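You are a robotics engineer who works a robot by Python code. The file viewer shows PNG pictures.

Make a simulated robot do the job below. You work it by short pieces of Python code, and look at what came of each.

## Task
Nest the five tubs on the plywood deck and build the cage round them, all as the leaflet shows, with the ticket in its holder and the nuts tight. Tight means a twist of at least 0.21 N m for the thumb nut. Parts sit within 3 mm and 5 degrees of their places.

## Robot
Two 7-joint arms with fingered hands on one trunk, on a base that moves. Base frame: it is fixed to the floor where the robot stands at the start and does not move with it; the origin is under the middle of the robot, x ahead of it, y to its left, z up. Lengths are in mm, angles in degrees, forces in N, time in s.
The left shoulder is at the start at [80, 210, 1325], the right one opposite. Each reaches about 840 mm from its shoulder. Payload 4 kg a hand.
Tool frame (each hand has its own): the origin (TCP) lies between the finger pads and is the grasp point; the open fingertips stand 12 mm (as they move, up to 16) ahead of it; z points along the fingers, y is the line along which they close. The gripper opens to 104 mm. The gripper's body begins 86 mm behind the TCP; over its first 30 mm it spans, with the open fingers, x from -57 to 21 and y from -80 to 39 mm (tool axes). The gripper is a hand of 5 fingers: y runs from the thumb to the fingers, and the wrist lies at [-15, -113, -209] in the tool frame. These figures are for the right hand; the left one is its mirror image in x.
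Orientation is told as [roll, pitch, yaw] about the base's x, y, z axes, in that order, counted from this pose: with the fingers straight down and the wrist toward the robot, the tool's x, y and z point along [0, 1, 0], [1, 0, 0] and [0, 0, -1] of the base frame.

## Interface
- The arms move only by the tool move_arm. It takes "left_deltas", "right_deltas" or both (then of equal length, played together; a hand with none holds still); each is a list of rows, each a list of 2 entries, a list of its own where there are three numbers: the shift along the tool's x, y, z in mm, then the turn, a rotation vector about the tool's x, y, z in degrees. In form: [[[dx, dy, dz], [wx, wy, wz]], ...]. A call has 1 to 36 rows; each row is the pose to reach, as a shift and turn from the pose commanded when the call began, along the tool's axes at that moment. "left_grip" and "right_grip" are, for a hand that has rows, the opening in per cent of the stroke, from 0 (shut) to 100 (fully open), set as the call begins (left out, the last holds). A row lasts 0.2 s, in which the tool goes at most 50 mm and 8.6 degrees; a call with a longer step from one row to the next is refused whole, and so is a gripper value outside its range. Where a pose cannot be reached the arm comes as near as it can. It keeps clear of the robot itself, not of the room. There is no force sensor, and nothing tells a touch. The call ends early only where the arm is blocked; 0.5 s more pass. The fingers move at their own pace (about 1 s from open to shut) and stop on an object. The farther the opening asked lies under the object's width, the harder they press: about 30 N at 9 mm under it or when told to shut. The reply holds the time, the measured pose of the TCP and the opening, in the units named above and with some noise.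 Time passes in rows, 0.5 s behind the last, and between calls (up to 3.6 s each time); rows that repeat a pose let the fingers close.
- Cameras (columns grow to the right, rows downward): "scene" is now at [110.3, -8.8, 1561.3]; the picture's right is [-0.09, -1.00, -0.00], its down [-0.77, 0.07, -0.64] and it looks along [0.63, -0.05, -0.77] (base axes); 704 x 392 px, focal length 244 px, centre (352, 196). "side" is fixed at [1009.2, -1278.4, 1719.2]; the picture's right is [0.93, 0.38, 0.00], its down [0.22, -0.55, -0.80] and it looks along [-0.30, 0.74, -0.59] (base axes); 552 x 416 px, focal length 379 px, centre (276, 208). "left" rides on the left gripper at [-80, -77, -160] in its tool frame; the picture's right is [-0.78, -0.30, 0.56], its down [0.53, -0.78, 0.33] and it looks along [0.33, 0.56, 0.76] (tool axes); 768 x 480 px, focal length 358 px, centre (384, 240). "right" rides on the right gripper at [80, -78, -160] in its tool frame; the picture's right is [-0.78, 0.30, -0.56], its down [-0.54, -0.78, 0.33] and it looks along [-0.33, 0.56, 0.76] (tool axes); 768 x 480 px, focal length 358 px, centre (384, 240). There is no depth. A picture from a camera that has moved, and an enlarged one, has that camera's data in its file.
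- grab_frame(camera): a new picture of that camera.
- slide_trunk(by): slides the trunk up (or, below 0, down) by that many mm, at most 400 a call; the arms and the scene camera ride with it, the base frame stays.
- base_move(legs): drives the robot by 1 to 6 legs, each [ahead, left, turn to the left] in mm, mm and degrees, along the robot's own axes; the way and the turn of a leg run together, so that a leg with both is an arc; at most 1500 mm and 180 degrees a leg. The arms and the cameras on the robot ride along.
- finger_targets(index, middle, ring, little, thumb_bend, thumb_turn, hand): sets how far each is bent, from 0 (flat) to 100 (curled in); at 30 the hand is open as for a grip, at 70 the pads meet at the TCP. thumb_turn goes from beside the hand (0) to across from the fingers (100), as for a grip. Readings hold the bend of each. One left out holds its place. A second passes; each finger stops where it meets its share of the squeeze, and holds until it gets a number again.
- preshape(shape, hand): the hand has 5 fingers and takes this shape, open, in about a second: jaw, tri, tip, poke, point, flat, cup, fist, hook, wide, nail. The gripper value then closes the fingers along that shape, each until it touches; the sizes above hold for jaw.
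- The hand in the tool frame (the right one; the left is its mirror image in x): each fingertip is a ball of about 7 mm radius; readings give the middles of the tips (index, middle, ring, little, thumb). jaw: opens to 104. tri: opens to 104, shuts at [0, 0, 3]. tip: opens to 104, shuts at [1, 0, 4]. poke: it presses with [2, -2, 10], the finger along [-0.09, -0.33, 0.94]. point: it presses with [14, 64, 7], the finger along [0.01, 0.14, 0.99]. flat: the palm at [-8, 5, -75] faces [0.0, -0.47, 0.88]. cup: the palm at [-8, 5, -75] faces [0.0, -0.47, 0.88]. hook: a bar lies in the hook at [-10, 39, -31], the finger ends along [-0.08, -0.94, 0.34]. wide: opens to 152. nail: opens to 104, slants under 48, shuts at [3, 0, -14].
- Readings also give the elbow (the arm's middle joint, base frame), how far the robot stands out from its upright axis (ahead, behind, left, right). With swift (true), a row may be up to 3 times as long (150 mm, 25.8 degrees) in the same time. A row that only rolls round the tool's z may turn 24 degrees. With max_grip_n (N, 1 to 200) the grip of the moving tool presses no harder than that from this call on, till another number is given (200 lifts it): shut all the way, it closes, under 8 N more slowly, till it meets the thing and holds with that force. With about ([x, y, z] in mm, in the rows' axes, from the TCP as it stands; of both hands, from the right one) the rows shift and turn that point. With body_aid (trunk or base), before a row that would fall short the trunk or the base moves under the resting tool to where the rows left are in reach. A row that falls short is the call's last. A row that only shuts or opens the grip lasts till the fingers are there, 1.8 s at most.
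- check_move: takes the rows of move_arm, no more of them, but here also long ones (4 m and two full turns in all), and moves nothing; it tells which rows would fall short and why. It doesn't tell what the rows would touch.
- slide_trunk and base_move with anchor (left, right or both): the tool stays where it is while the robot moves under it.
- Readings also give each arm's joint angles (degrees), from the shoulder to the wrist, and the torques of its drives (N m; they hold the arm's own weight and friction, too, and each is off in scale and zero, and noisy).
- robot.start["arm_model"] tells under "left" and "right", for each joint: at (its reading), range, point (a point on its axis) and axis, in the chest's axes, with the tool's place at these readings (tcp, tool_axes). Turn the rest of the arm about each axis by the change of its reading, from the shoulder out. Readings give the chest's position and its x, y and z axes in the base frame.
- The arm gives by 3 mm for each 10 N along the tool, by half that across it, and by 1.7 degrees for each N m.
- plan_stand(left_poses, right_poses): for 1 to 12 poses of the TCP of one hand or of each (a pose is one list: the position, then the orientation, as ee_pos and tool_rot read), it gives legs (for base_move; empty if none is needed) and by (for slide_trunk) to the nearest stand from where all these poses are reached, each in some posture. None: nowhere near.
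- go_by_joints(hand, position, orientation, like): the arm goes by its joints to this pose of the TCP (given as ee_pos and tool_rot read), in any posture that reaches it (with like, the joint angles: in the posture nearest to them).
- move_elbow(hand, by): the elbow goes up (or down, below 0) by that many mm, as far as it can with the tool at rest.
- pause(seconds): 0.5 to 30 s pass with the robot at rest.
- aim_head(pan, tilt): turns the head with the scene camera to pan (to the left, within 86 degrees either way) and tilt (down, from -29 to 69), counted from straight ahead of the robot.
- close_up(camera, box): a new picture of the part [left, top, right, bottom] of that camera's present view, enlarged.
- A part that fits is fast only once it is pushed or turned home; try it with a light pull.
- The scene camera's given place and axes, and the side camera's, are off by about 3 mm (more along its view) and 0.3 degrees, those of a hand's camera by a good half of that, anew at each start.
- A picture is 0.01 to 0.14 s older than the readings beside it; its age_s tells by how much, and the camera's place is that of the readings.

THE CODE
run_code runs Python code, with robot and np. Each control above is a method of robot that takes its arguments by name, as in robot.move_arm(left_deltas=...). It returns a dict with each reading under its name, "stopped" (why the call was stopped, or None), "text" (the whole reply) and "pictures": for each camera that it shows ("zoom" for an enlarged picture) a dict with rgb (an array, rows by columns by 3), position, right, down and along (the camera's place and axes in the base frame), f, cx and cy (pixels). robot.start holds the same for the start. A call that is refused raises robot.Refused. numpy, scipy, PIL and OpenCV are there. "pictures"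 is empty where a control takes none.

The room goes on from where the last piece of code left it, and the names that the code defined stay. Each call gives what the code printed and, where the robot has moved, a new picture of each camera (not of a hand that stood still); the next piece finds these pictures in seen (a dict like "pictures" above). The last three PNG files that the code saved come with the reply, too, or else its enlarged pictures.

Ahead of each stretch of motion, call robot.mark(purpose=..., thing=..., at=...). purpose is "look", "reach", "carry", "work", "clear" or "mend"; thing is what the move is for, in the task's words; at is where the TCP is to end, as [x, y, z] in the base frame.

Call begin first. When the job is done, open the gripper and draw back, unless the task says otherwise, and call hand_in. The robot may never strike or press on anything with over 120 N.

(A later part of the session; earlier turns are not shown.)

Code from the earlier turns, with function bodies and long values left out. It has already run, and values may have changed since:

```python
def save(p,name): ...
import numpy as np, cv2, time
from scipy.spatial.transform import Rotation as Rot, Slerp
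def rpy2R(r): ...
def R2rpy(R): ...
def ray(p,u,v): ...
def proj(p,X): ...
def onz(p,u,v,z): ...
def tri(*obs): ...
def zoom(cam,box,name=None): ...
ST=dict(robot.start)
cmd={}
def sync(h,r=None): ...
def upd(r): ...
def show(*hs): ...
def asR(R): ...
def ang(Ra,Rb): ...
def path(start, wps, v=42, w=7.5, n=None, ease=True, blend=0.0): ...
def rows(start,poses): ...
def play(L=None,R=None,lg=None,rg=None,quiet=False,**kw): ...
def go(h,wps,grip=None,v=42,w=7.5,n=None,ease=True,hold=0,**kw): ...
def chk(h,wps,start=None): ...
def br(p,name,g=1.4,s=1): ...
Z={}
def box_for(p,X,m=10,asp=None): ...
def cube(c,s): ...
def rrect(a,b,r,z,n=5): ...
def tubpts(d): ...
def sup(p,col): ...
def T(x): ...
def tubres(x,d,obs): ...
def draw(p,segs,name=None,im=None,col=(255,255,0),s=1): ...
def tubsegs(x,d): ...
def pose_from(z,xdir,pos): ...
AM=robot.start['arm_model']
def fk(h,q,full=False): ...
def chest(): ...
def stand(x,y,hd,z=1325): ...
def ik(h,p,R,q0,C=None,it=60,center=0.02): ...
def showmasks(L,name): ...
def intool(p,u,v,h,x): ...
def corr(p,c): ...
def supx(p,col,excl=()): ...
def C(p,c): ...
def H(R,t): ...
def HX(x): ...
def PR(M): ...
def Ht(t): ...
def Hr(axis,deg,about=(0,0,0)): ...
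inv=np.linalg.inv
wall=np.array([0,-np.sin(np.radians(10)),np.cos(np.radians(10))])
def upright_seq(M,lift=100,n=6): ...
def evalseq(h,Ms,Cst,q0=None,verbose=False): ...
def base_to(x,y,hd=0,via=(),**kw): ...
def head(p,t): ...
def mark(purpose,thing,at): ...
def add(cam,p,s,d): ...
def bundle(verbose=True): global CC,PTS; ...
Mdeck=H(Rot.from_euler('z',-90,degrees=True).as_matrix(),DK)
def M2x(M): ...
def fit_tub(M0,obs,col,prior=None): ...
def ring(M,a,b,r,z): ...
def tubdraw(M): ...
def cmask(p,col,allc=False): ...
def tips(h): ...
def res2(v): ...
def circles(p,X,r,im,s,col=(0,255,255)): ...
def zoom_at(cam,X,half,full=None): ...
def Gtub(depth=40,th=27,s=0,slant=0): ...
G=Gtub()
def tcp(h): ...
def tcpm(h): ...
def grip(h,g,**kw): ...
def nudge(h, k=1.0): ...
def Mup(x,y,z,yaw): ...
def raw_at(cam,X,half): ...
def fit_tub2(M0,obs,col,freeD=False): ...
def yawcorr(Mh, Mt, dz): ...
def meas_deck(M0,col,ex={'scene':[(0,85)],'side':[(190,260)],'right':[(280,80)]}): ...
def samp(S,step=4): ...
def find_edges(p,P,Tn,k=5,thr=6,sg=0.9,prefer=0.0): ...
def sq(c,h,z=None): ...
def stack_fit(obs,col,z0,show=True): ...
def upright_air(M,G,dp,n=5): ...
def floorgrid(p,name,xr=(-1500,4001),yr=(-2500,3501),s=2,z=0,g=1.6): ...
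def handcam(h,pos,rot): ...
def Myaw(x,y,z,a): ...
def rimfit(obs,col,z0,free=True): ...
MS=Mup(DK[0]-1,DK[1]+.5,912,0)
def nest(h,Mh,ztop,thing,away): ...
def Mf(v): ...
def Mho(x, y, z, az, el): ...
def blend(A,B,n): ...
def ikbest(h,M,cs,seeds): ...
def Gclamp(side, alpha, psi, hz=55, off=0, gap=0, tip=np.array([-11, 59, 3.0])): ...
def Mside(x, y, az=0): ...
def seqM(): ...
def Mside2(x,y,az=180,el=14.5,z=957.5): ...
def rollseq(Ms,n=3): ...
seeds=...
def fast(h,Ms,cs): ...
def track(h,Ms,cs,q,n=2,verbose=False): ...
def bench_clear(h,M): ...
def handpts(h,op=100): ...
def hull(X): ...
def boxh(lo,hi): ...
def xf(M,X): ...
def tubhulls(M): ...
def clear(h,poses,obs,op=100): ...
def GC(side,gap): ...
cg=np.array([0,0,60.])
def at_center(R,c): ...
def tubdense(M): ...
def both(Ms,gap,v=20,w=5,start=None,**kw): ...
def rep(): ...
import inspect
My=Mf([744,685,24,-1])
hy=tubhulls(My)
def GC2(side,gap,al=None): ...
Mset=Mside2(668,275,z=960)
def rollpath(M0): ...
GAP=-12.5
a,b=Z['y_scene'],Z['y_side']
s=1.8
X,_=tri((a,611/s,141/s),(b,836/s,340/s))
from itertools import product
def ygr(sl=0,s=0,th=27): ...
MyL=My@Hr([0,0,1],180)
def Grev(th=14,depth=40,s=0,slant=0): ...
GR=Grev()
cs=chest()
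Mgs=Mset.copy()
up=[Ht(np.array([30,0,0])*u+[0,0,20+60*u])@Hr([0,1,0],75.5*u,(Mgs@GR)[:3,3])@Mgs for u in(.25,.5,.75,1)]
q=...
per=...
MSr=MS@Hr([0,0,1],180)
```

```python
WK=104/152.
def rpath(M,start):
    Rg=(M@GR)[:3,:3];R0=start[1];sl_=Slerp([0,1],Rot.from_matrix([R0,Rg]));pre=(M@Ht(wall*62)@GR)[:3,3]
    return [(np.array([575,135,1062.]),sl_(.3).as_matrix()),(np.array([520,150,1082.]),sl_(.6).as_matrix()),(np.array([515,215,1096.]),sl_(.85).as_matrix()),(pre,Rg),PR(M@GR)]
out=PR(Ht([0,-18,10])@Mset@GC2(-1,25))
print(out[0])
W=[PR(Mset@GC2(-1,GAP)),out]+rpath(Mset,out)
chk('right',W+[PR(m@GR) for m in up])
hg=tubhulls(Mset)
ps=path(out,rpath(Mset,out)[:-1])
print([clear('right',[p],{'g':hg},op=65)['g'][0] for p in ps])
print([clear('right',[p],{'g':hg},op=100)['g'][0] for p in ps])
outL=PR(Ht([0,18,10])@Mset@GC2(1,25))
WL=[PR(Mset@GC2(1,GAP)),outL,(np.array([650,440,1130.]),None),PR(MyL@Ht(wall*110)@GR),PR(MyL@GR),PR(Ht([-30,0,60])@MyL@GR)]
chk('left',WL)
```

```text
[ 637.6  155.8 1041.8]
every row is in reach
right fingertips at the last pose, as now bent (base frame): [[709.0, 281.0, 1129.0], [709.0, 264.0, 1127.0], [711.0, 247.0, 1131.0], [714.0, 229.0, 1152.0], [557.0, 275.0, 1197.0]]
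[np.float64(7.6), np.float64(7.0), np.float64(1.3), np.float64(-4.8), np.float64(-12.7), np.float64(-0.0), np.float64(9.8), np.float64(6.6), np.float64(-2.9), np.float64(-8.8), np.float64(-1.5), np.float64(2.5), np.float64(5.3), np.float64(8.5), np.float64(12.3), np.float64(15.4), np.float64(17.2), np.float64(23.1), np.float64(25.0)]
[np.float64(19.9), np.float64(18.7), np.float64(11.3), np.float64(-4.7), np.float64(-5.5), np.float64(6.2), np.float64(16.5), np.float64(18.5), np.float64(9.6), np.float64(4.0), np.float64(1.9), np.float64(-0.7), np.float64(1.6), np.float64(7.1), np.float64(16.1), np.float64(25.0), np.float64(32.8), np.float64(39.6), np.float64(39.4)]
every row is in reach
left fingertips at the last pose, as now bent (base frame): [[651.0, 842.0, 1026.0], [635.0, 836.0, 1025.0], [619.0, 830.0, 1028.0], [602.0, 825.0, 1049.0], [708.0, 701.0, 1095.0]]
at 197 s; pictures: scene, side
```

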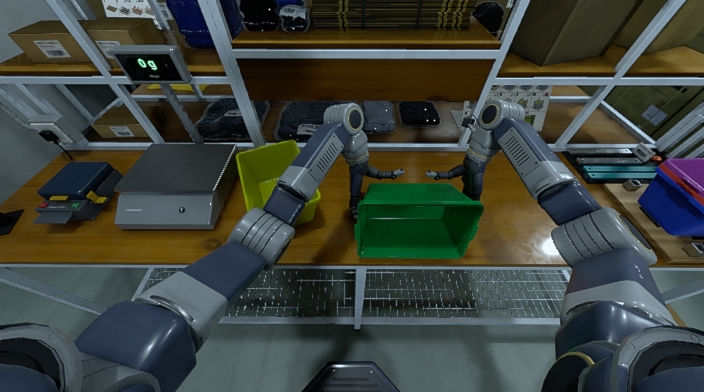

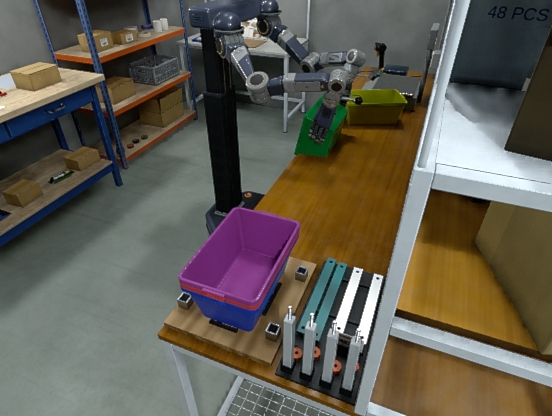

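```python
low=[Ht([0,0,z])@Mset for z in(8,3,0,-1)]
PLr=[PR(m@GC2(-1,GAP)) for m in low];PLl=[PR(m@GC2(1,GAP)) for m in low]
relR=[PR(Ht([0,0,z])@Mset@GC2(-1,g)) for g,z in((-6,-1),(1,-1),(14,2))]+[PR(Ht([-4,-14,14])@Mset@GC2(-1,28)),PR(Ht([-12,-30,34])@Mset@GC2(-1,30))]
relL=[PR(Ht([0,0,z])@Mset@GC2(1,g)) for g,z in((-6,-1),(1,-1),(14,2))]+[PR(Ht([0,10,22])@Mset@GC2(1,26)),PR(Ht([0,22,55])@Mset@GC2(1,28))]
print(clear('left',relL,{'y':hy},op=146),clear('right',relR[2:],{'g':hg},op=146),clear('left',relL[2:],{'g':hg},op=146))
play(L=PLl,R=PLr);rep()
mark('clear','green tub',relR[-1][0])
play(L=relL,R=relR);rep()
a=raw_at('scene',xf(Mset,cg),200);b=raw_at('side',xf(Mset,cg),200)
draw(C(a,'scene'),tubdraw(Mset),'a.png',s=1.5);draw(C(b,'side'),tubdraw(Mset),'b.png',s=1.5)
```

```text
{'y': (np.float64(42.3), 4, 5)} {'g': (np.float64(2.6), 0, 3)} {'g': (np.float64(1.8), 0, 3)}
left pos [632.4, 350.4, 1036.1] rot [22.3, 54.9, 102.3] w 152.0 | cmd [ 630.5  344.8 1038.3] [ 22.9  56.4 103.2] q [-12.6, 61.4, -23.2, 43.7, 44.6, -104.3, 120.3] elbow [420.2, 608.9, 1163.6]
right pos [631.8, 202.9, 1030.9] rot [-23.1, 49.9, -101.9] w 151.4 | cmd [ 630.7  210.7 1032.6] [ -23.4   51.2 -102.4] q [36.3, 70.9, -67.1, 49.3, 77.1, -107.0, 96.9] elbow [383.7, 54.3, 1217.1]
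left [14.0, 16.0, 13.0, 0.0, 0.0, 100.0] [[-5.3, 82.1, -13.2], [10.7, 83.1, -13.1], [27.9, 83.4, -16.7]] defl [-1.7  4.6 -3.9]
right [14.0, 16.0, 13.0, 0.0, 0.0, 100.0] [[6.6, 83.8, -13.4], [-11.0, 83.8, -13.0], [-27.9, 82.9, -16.7]] defl [ 0.6  5.9 -5.4]
left pos [638.2, 406.0, 1092.9] rot [22.8, 56.5, 103.3] w 152.1 | cmd [ 638.   406.6 1092.3] [ 22.9  56.4 103.2] q [-5.0, 63.1, -22.3, 51.6, 48.0, -113.7, 120.3] elbow [429.2, 640.1, 1175.7]
right pos [628.5, 138.9, 1063.4] rot [-23.3, 51.3, -102.5] w 151.3 | cmd [ 626.6  138.9 1065.5] [ -23.4   51.2 -102.4] q [40.7, 75.1, -64.8, 44.3, 77.3, -111.5, 88.2] elbow [376.5, 36.1, 1238.0]
left [14.0, 16.0, 13.0, 0.0, 0.0, 100.0] [[-5.3, 82.1, -13.2], [10.7, 83.1, -13.1], [27.6, 83.9, -16.9]] defl [-0.1 -0.8  0.1]
right [14.0, 16.0, 13.0, 0.0, 0.0, 100.0] [[6.0, 82.6, -13.6], [-10.5, 83.3, -12.1], [-27.5, 83.8, -18.0]] defl [2.4 1.4 0.7]
at 201 s; pictures: scene, right, left, side, a.png, b.png
```

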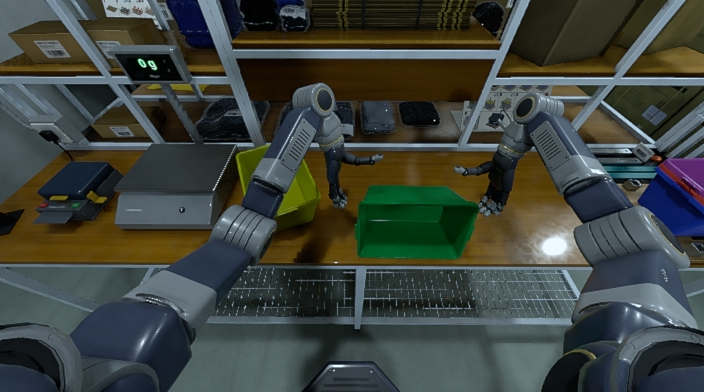

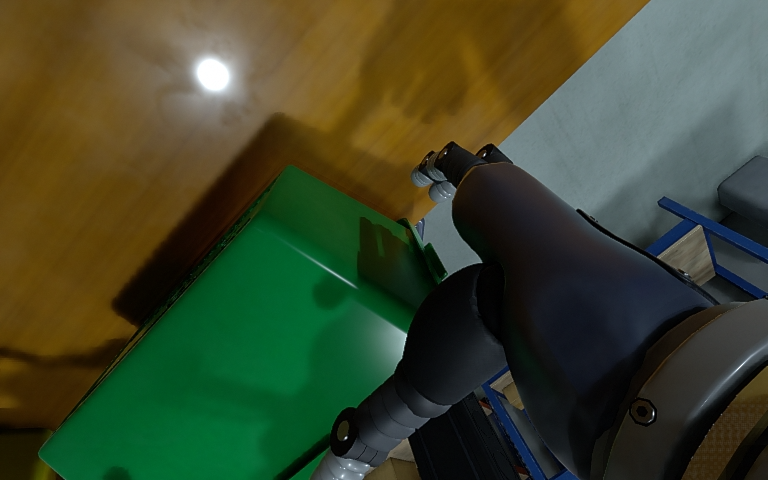

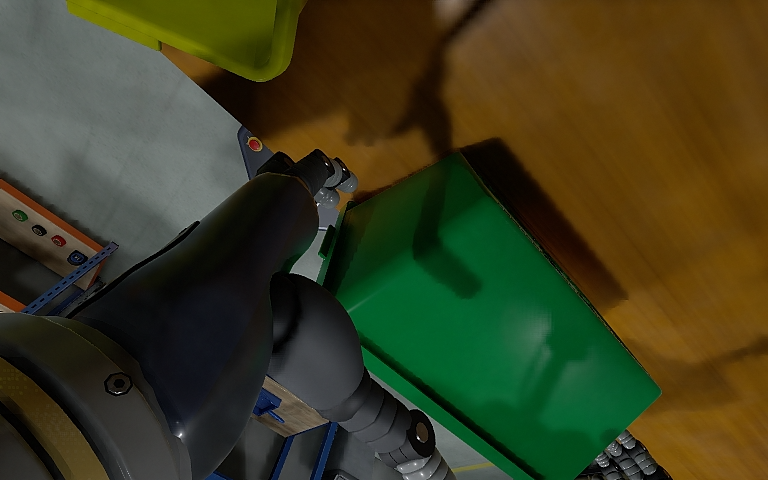

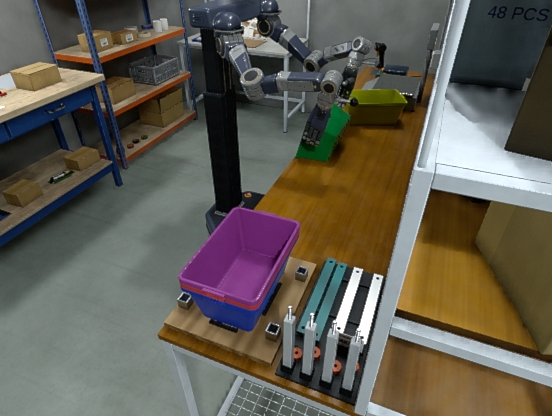

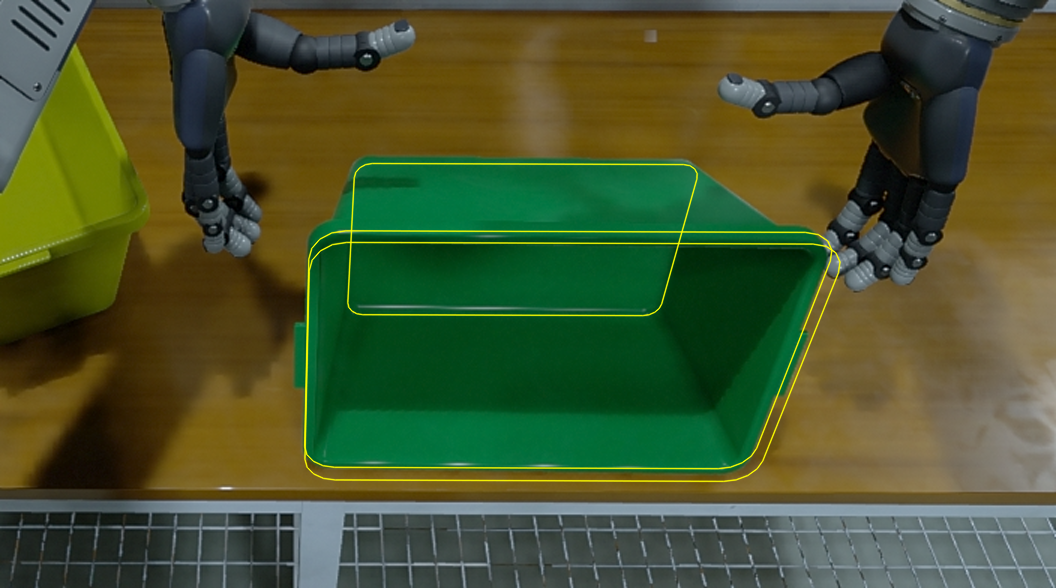

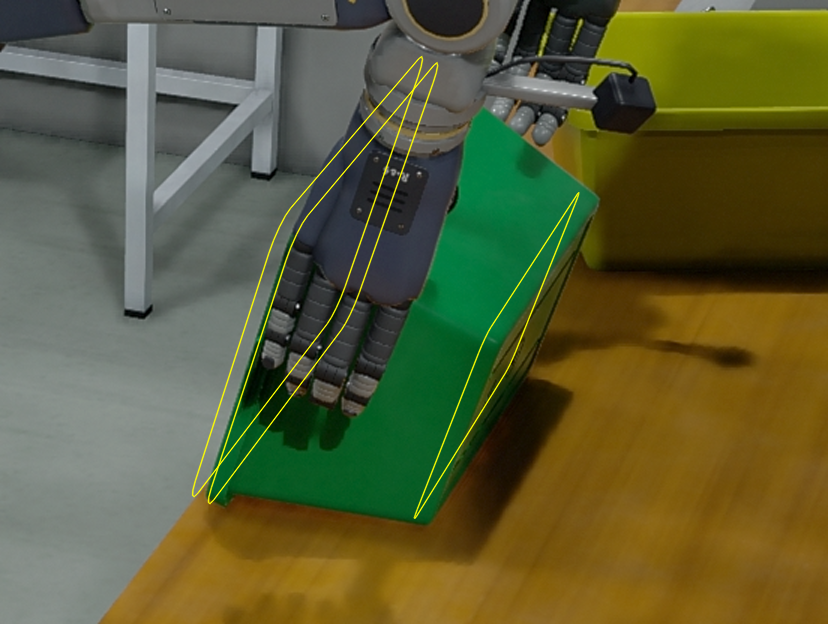

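```python
Mgs=fit_tub2(Mset,[('scene',a,[]),('side',b,[(170,290)])],'green')
print(Mgs,'lowest',tubdense(Mgs)[:,2].min())
draw(C(a,'scene'),tubdraw(Mgs),'a.png',s=1.5);draw(C(b,'side'),tubdraw(Mgs),'b.png',s=1.5)
c=zoom_at('side',[744,685,960],220);draw(c,tubdraw(My),'c.png',s=1.5)
```

```text
fit green [679.  275.5 956.7] euler [   1.3   75.4 -179.7] median 0.34 camshift [-0.5 -1.7 -0.1 -0.6  1.   0.1] 
[[  0.   -0.3  -1.  679. ]
 [  1.   -0.    0.  275.5]
 [ -0.   -1.    0.3 956.7]
 [  0.    0.    0.    1. ]] lowest 887.1311228126613
at 201 s; pictures: a.png, b.png, c.png
```

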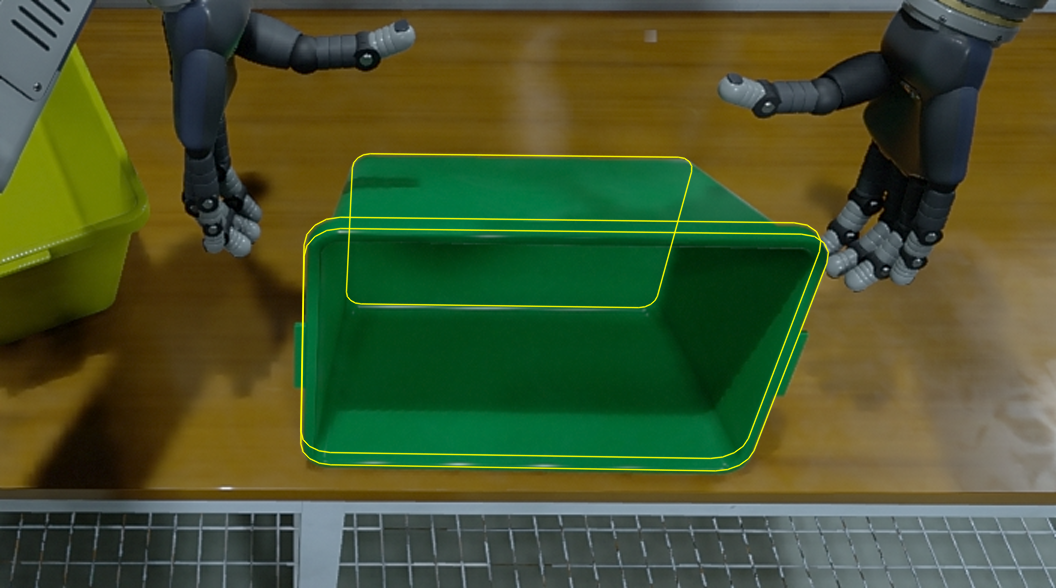

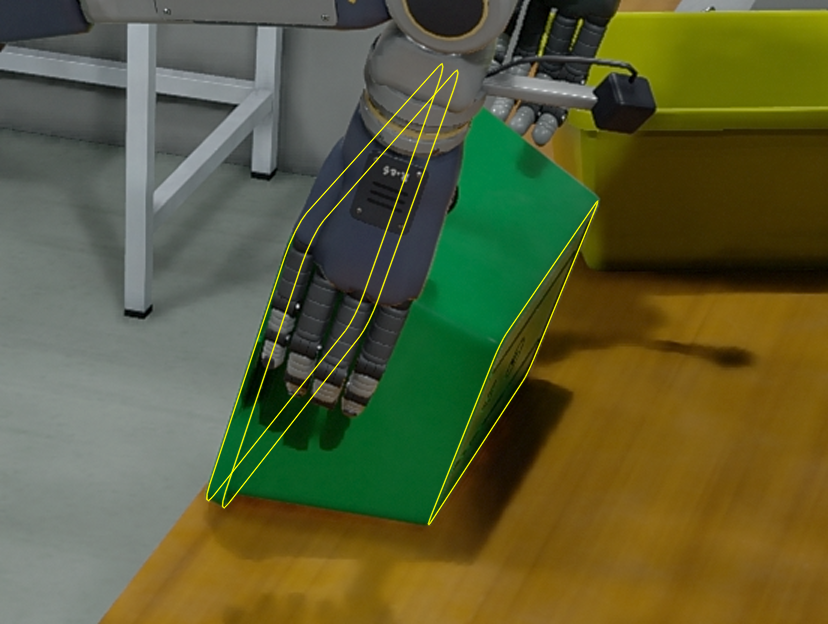

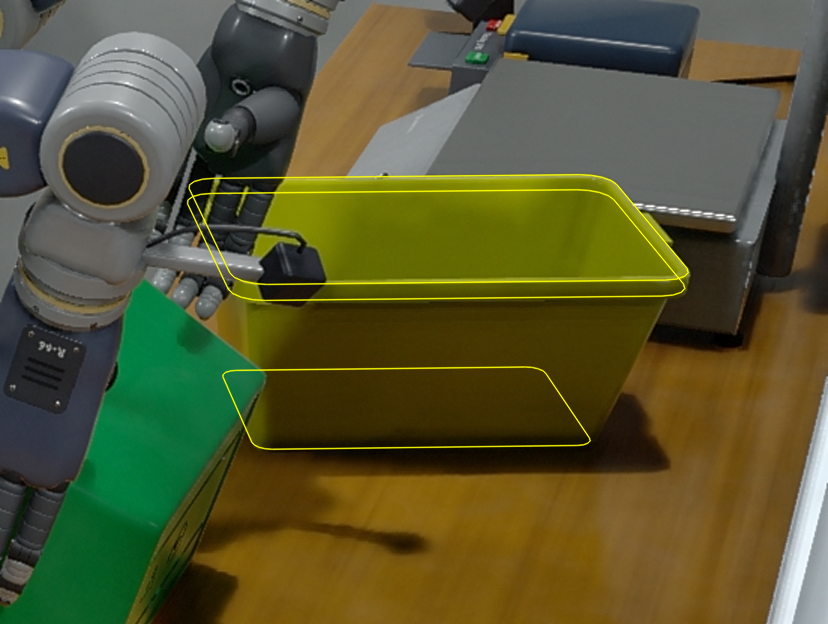

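```python
Mgs=Mside2(677,275.5,az=180,z=958.5);hg=tubhulls(Mgs)
SC=[boxh([620,870,891],[960,1195,992])] if len(inspect.signature(boxh).parameters)==2 else None
def rpath(M,start):
    Rg=(M@GR)[:3,:3];R0=start[1];sl_=Slerp([0,1],Rot.from_matrix([R0,Rg]));pre=(M@Ht(wall*66)@GR)[:3,3]
    return [(np.array([585,100,1080.]),sl_(.2).as_matrix()),(np.array([530,105,1095.]),sl_(.5).as_matrix()),(np.array([515,165,1104.]),sl_(.75).as_matrix()),(np.array([528,235,1100.]),sl_(.93).as_matrix()),(pre,Rg)]
WR=rpath(Mgs,cmd['right']);psR=path(cmd['right'],WR)
print(len(psR),[float(clear('right',[p],{'g':hg},op=65)['g'][0]) for p in psR])
print([float(clear('right',[p],{'g':hg},op=140)['g'][0]) for p in psR[:3]])
chk('right',WR+[PR(Mgs@GR)])
preL=MyL@Ht(wall*68)@GR;sl_=Slerp([0,1],Rot.from_matrix([cmd['left'][1],preL[:3,:3]]))
WL=[(np.array([650,480,1100.]),sl_(.35).as_matrix()),(np.array([675,620,1085.]),sl_(.8).as_matrix()),(preL[:3,3]+[-4,-25,16],preL[:3,:3]),PR(preL)]
psL=path(cmd['left'],WL,n=len(psR))
print([float(clear('left',[p],{'y':hy},op=65)['y'][0]) for p in psL],[float(clear('left',[p],{'y':hy,'g':hg},op=140)['y'][0]) for p in psL[:4]])
chk('left',WL+[PR(MyL@GR)])
```

```text
19 [9.0, 8.8, 6.2, 4.8, 9.9, 22.8, 35.7, 38.3, 36.9, 27.8, 17.9, 13.4, 18.0, 22.4, 20.1, 20.7, 21.3, 24.7, 25.7]
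[29.9, 35.9, 30.2]
every row is in reach
right fingertips at the last pose, as now bent (base frame): [[648.0, 281.0, 1141.0], [648.0, 264.0, 1141.0], [646.0, 247.0, 1144.0], [625.0, 229.0, 1151.0], [543.0, 275.0, 1011.0]]
[44.3, 43.2, 38.9, 35.6, 36.2, 35.1, 34.0, 33.0, 32.0, 31.0, 30.1, 28.4, 26.7, 25.1, 23.4, 21.8, 20.1, 19.8, 26.0] [30.9, 24.5, 15.4, 9.4]
every row is in reach
left fingertips at the last pose, as now bent (base frame): [[682.0, 841.0, 966.0], [666.0, 835.0, 965.0], [649.0, 830.0, 968.0], [632.0, 825.0, 989.0], [737.0, 701.0, 1035.0]]
at 201 s; pictures: scene, side
```

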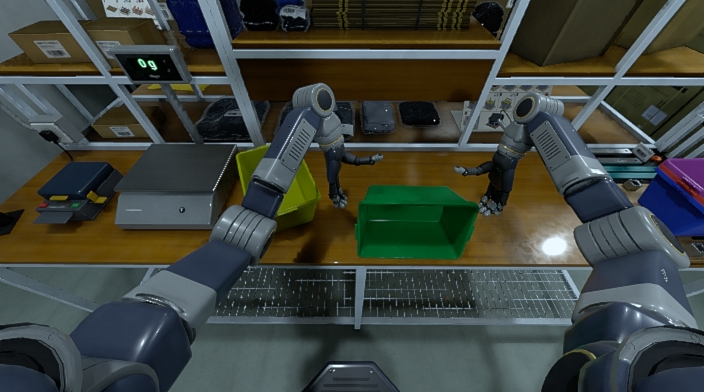

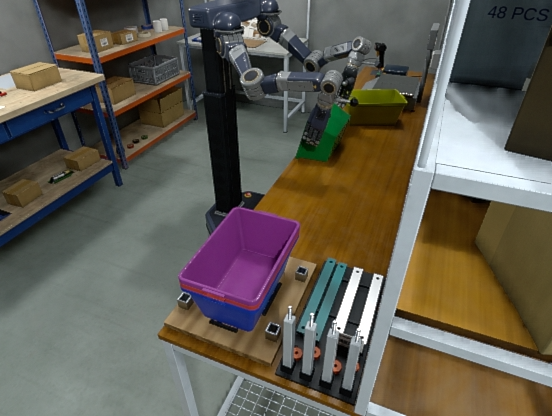

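```python
WR[0]=(np.array([600,92,1096.]),WR[0][1]);WR[1]=(np.array([535,100,1104.]),WR[1][1])
psR=path(cmd['right'],WR);psL=path(cmd['left'],WL,n=len(psR))
print([float(clear('right',[p],{'g':hg},op=65)['g'][0]) for p in psR])
mark('reach','green tub',(Mgs@GR)[:3,3])
play(L=psL,R=psR,lg=46,rg=46);rep()
print(ST['right_fingertips'],ST['left_fingertips'])
a=raw_at('scene',xf(Mgs,cg),200);b=raw_at('side',xf(Mgs,cg)+[0,150,40],260)
draw(C(a,'scene'),tubdraw(Mgs),'a.png',s=1.5);draw(C(b,'side'),tubdraw(Mgs)+tubdraw(My),'b.png',s=1.5)
c=zoom_at('scene',[744,685,960],220);draw(c,tubdraw(My),'c.png',s=1.5)
```

```text
[10.7, 17.4, 20.6, 25.3, 19.0, 15.7, 30.0, 43.9, 44.1, 36.1, 24.2, 15.8, 17.5, 22.4, 20.1, 20.7, 21.3, 24.7, 25.7]
left pos [704.7, 776.3, 1053.8] rot [0.4, 24.3, 113.9] w 70.2 | cmd [ 703.4  776.1 1054.7] [  0.  24. 114.] q [32.3, 78.2, -69.7, 46.1, 56.7, -103.0, 122.6] elbow [407.8, 827.0, 1255.9]
right pos [547.8, 275.1, 1095.5] rot [0.1, -51.3, -0.1] w 71.5 | cmd [ 546.3  275.5 1095. ] [  0.  -51.5  -0. ] q [84.4, 52.0, -136.9, 126.5, -58.4, -62.1, 95.4] elbow [179.2, -11.5, 1150.6]
left [43.0, 43.0, 43.0, 43.0, 43.0, 99.0] [[-6.8, 41.4, 3.8], [11.7, 41.8, 4.9], [26.7, 43.0, 0.1]] defl [-1.2  0.1  1. ]
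right [43.0, 43.0, 43.0, 44.0, 42.0, 99.0] [[5.3, 42.0, 4.8], [-9.7, 42.2, 4.5], [-26.5, 43.2, 0.7]] defl [-0.4  1.4  0.9]
[[5.3, 42.0, 4.8], [-9.7, 42.2, 4.5], [-26.5, 43.2, 0.7], [-43.1, 43.9, -13.2], [-0.2, -42.8, 3.0]] [[-6.8, 41.4, 3.8], [11.7, 41.8, 4.9], [26.7, 43.0, 0.1], [42.4, 44.2, -13.1], [0.0, -43.2, 3.2]]
at 206 s; pictures: scene, right, left, side, a.png, b.png, c.png
```

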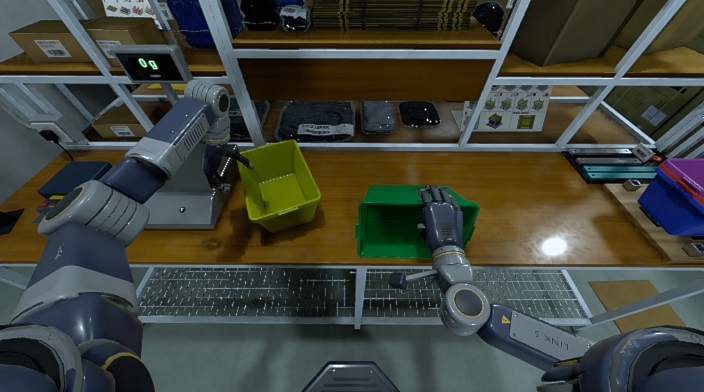

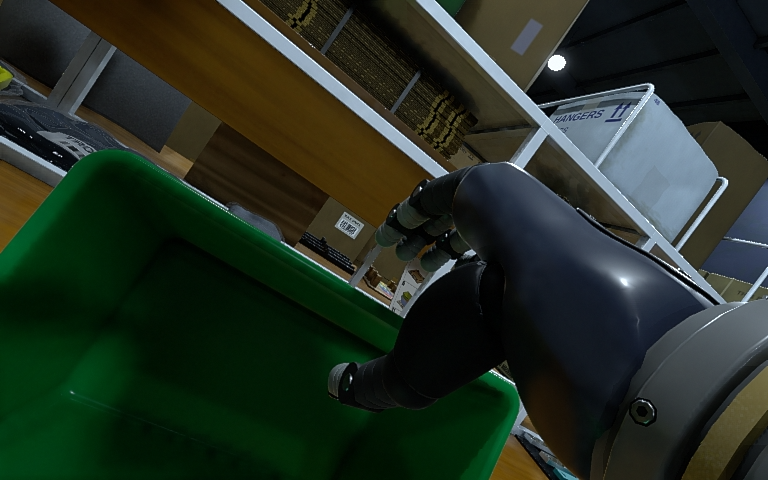

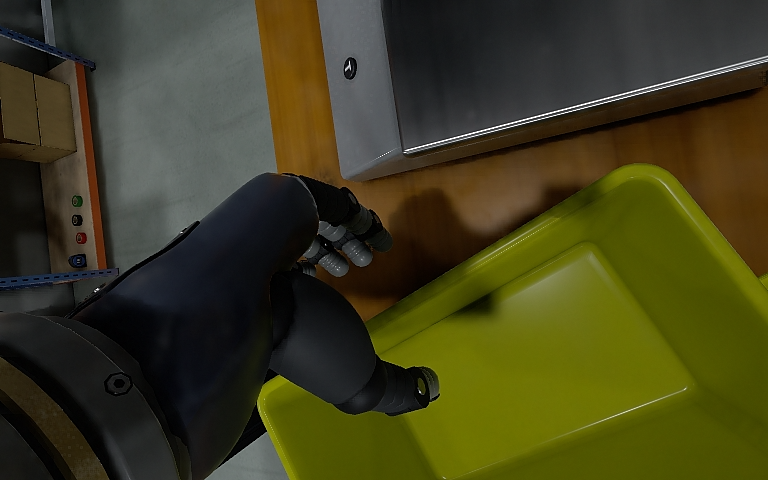

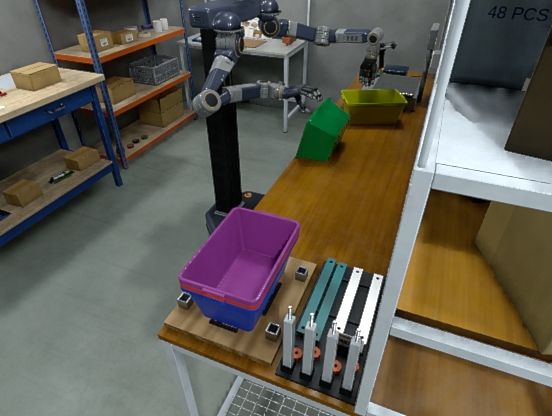

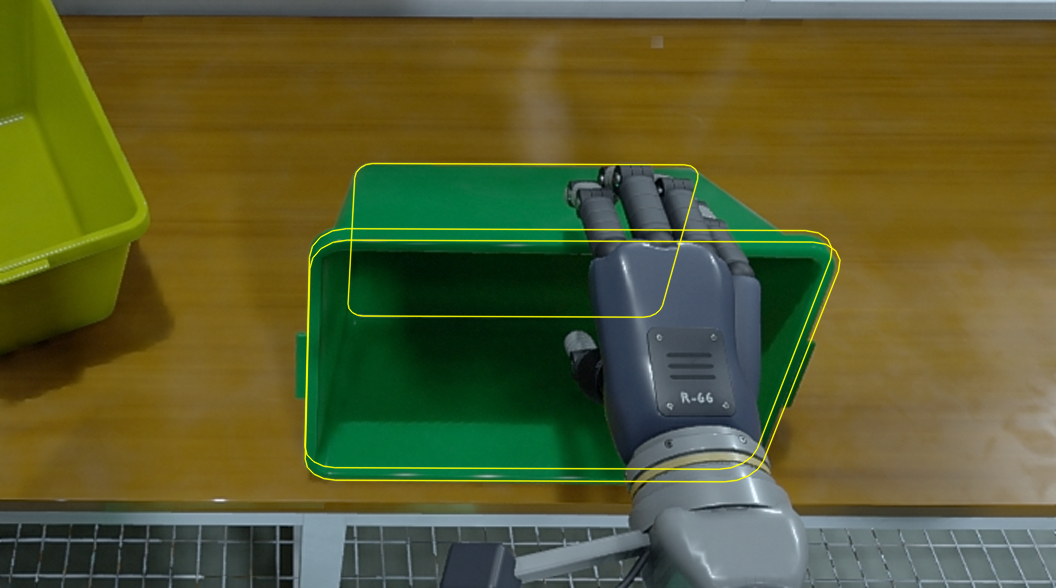

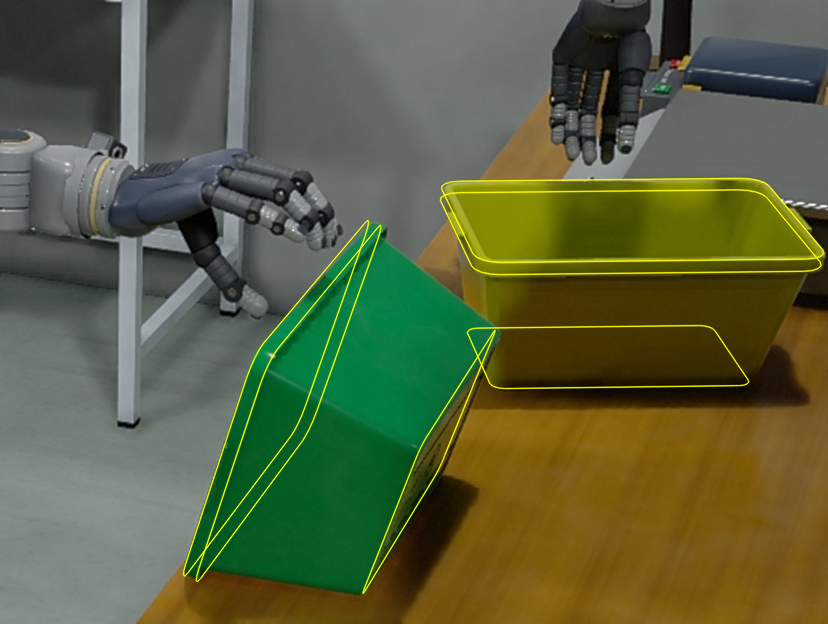

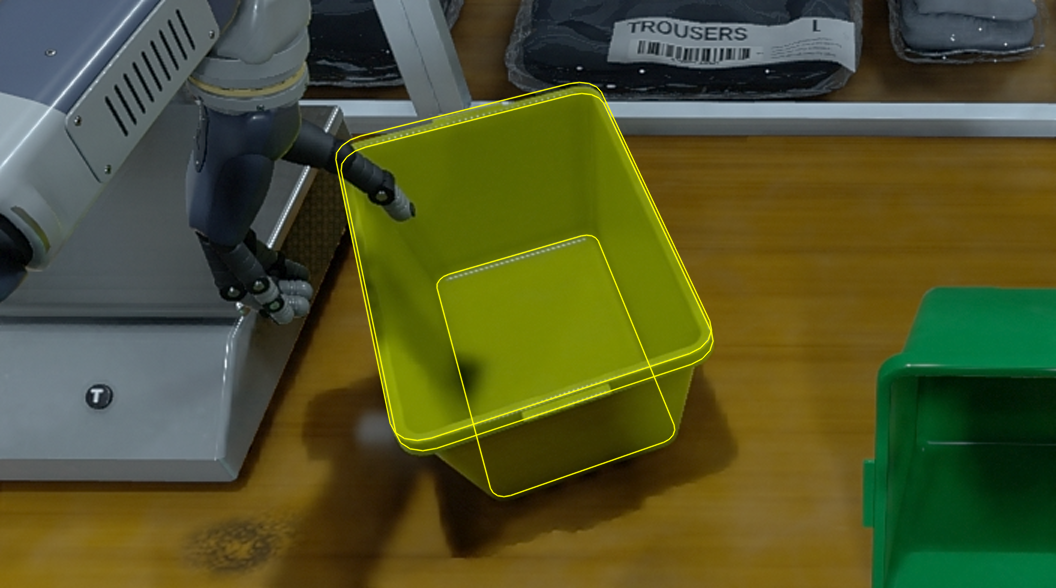

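```python
def GRh(h,tw=8): 
    return Hr(wall,tw if h=='right' else -tw,GR[:3,3])@GR
print(R2rpy((MyL@GRh('left'))[:3,:3]),R2rpy((Mgs@GRh('right'))[:3,:3]))
psR=path(cmd['right'],[PR(Mgs@GRh('right'))],n=4);psL=path(cmd['left'],[PR(MyL@GRh('left'))],n=4)
play(L=psL,R=psR)
play(L=[cmd['left']],R=[cmd['right']],lg=0,rg=0);rep()
a=raw_at('scene',xf(Mgs,cg),200);b=raw_at('side',xf(Mgs,cg)+[0,150,40],260)
draw(C(a,'scene'),tubdraw(Mgs),'a.png',s=1.5);draw(C(b,'side'),tubdraw(Mgs)+tubdraw(My),'b.png',s=1.5)
c=zoom_at('scene',[744,685,960],220);draw(c,tubdraw(My),'c.png',s=1.5)
```

```text
[ -1.5  23.9 105.5] [-11.5 -50.7  12.3]
left pos [708.8, 766.7, 987.2] rot [-1.6, 24.1, 105.6] w 70.2 | cmd [708.2 765.3 987.7] [ -1.5  23.9 105.5] q [31.8, 72.1, -73.9, 45.4, 53.9, -93.0, 117.7] elbow [401.0, 821.1, 1227.7]
right pos [608.2, 275.8, 1068.3] rot [-11.4, -50.6, 12.3] w 71.5 | cmd [ 606.3  275.5 1067.6] [-11.5 -50.7  12.3] q [74.6, 52.2, -125.8, 114.2, -54.6, -53.9, 93.8] elbow [222.0, -6.1, 1147.6]
left pos [708.7, 765.7, 986.9] rot [-1.6, 23.5, 105.5] w 0.1 | cmd [708.2 765.3 987.7] [ -1.5  23.9 105.5] q [31.8, 72.0, -74.1, 45.9, 53.7, -93.3, 118.1] elbow [398.7, 819.2, 1227.1]
right pos [607.7, 276.2, 1068.0] rot [-11.7, -50.9, 12.5] w 0.1 | cmd [ 606.3  275.5 1067.6] [-11.5 -50.7  12.3] q [74.8, 52.1, -126.2, 114.1, -55.4, -54.0, 94.1] elbow [222.0, -6.1, 1147.6]
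left [69.0, 71.0, 72.0, 72.0, 69.0, 100.0] [[-5.8, 4.1, 5.6], [9.7, 3.2, 2.7], [27.7, 0.3, 0.4]] defl [-0.5  0.6  0.7]
right [70.0, 71.0, 72.0, 72.0, 70.0, 100.0] [[5.5, 4.8, 4.8], [-11.4, 2.0, 4.0], [-27.7, -1.2, 0.1]] defl [0.6 1.3 0.8]
at 211 s; pictures: scene, right, left, side, a.png, b.png, c.png
```

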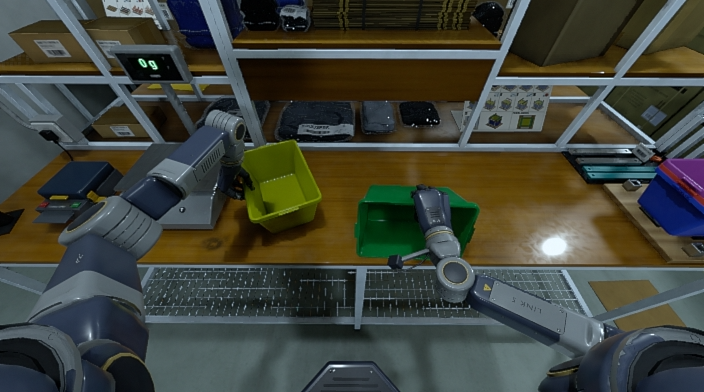

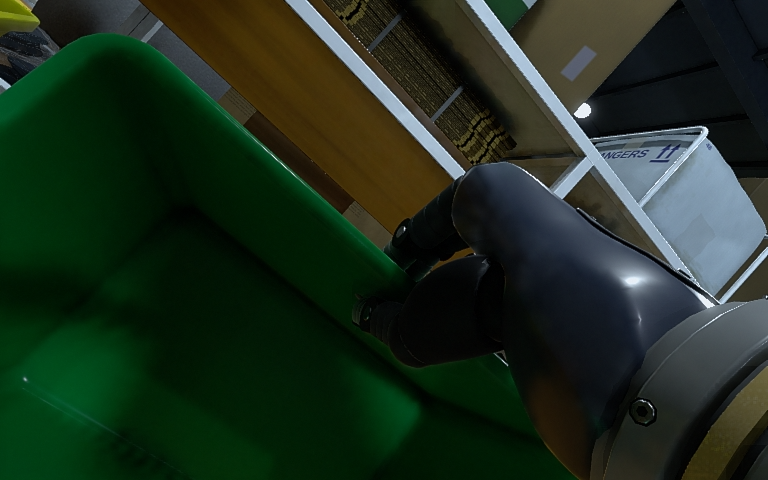

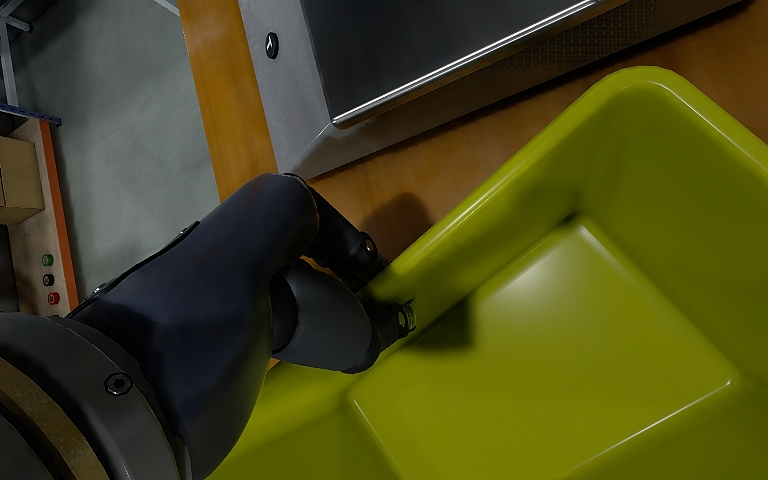

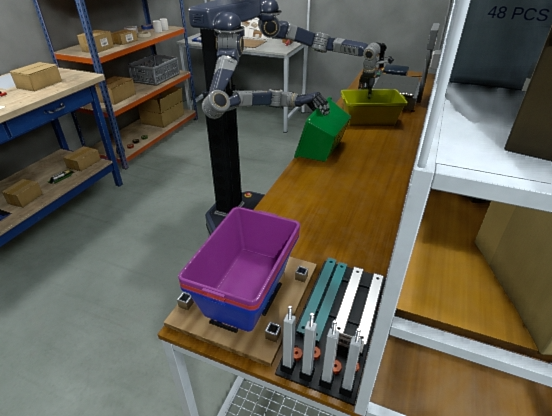

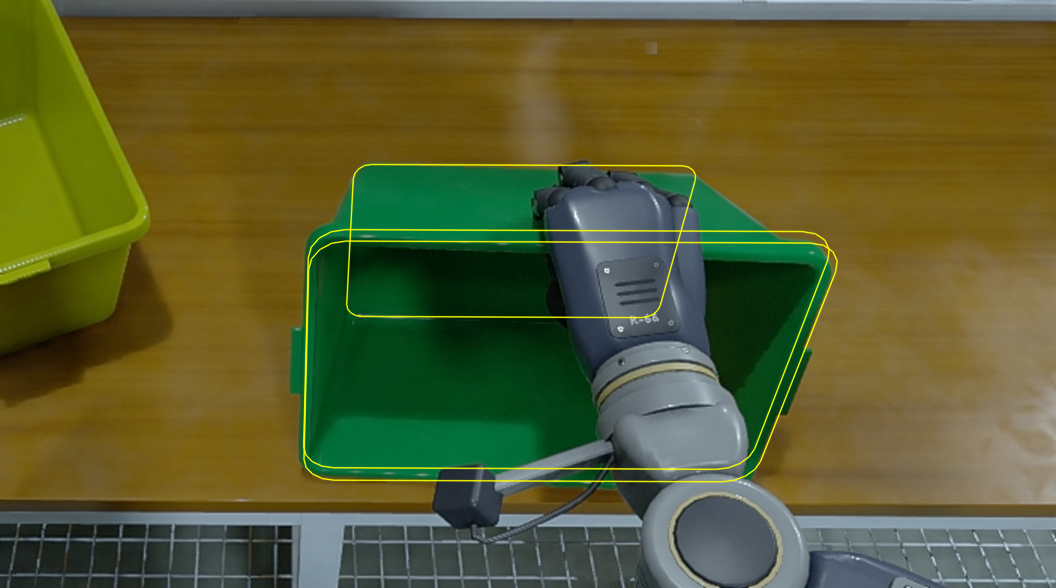

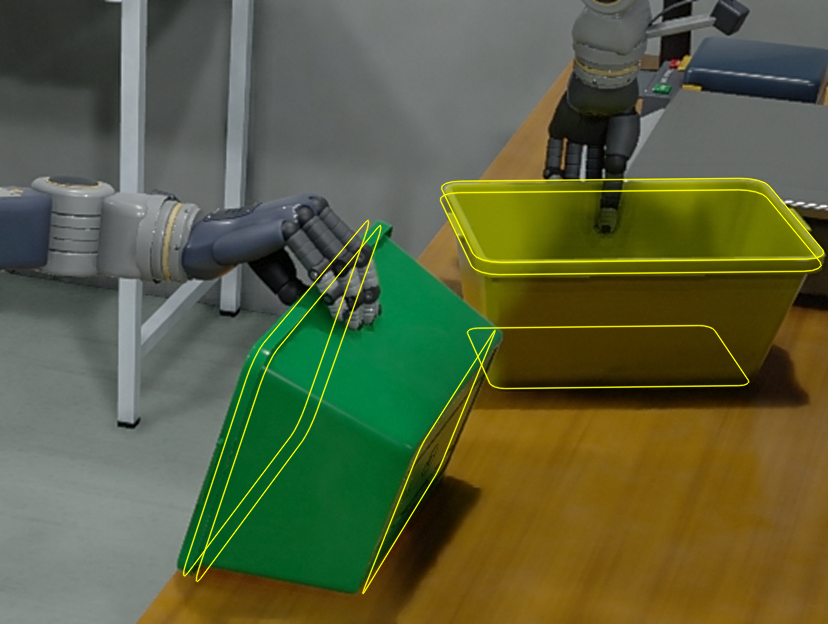

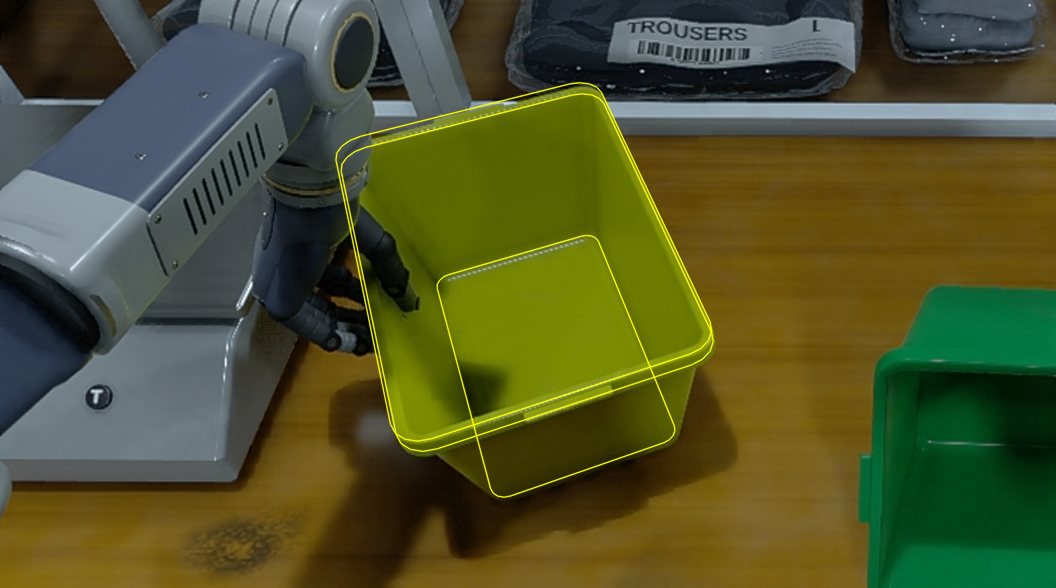

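```python
mark('carry','green tub',[750,-651,1090])
print(ST['trunk travel left (down, up)'])
r=upd(robot.slide_trunk(by=135));print(r['stopped'],ST['chest position'],ST['trunk travel left (down, up)'])
sync('left');sync('right');show('left','right');rep()
Mg1=tcp('right')@inv(GRh('right'));My1=tcp('left')@inv(GRh('left'))
a=raw_at('scene',xf(Mg1,cg),220);b=raw_at('side',xf(Mg1,cg)+[0,150,0],280);c=raw_at('scene',xf(My1,cg),220)
draw(C(a,'scene'),tubdraw(Mg1),'a.png',s=1.5);draw(C(b,'side'),tubdraw(Mg1)+tubdraw(My1),'b.png',s=1.5);draw(C(c,'scene'),tubdraw(My1),'c.png',s=1.5)
```

```text
[-698.0, 142.0]
None [94.3, 445.7, 1457.1] [-833.0, 7.0]
left pos [709.3, 766.1, 1121.0] rot [-1.6, 23.9, 105.6] w 0.1 | cmd [ 709.3  766.1 1121. ] [ -1.6  23.9 105.6] q [31.8, 72.1, -74.1, 45.8, 54.0, -93.2, 118.0] elbow [398.9, 822.2, 1361.1]
right pos [608.3, 276.2, 1201.8] rot [-11.4, -50.8, 12.2] w 0.1 | cmd [ 608.3  276.2 1201.8] [-11.4 -50.8  12.2] q [74.6, 52.3, -126.2, 114.3, -54.9, -54.3, 94.0] elbow [219.2, -6.0, 1280.5]
left [68.0, 71.0, 72.0, 72.0, 69.0, 100.0] [[-5.8, 4.1, 5.6], [10.4, 1.8, 3.0], [28.0, -0.6, 0.2]] defl [0. 0. 0.]
right [70.0, 71.0, 72.0, 72.0, 70.0, 100.0] [[5.5, 4.8, 4.8], [-10.3, 1.7, 3.8], [-26.9, -1.6, 0.0]] defl [0. 0. 0.]
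at 214 s; pictures: scene, right, left, side, a.png, b.png, c.png
```

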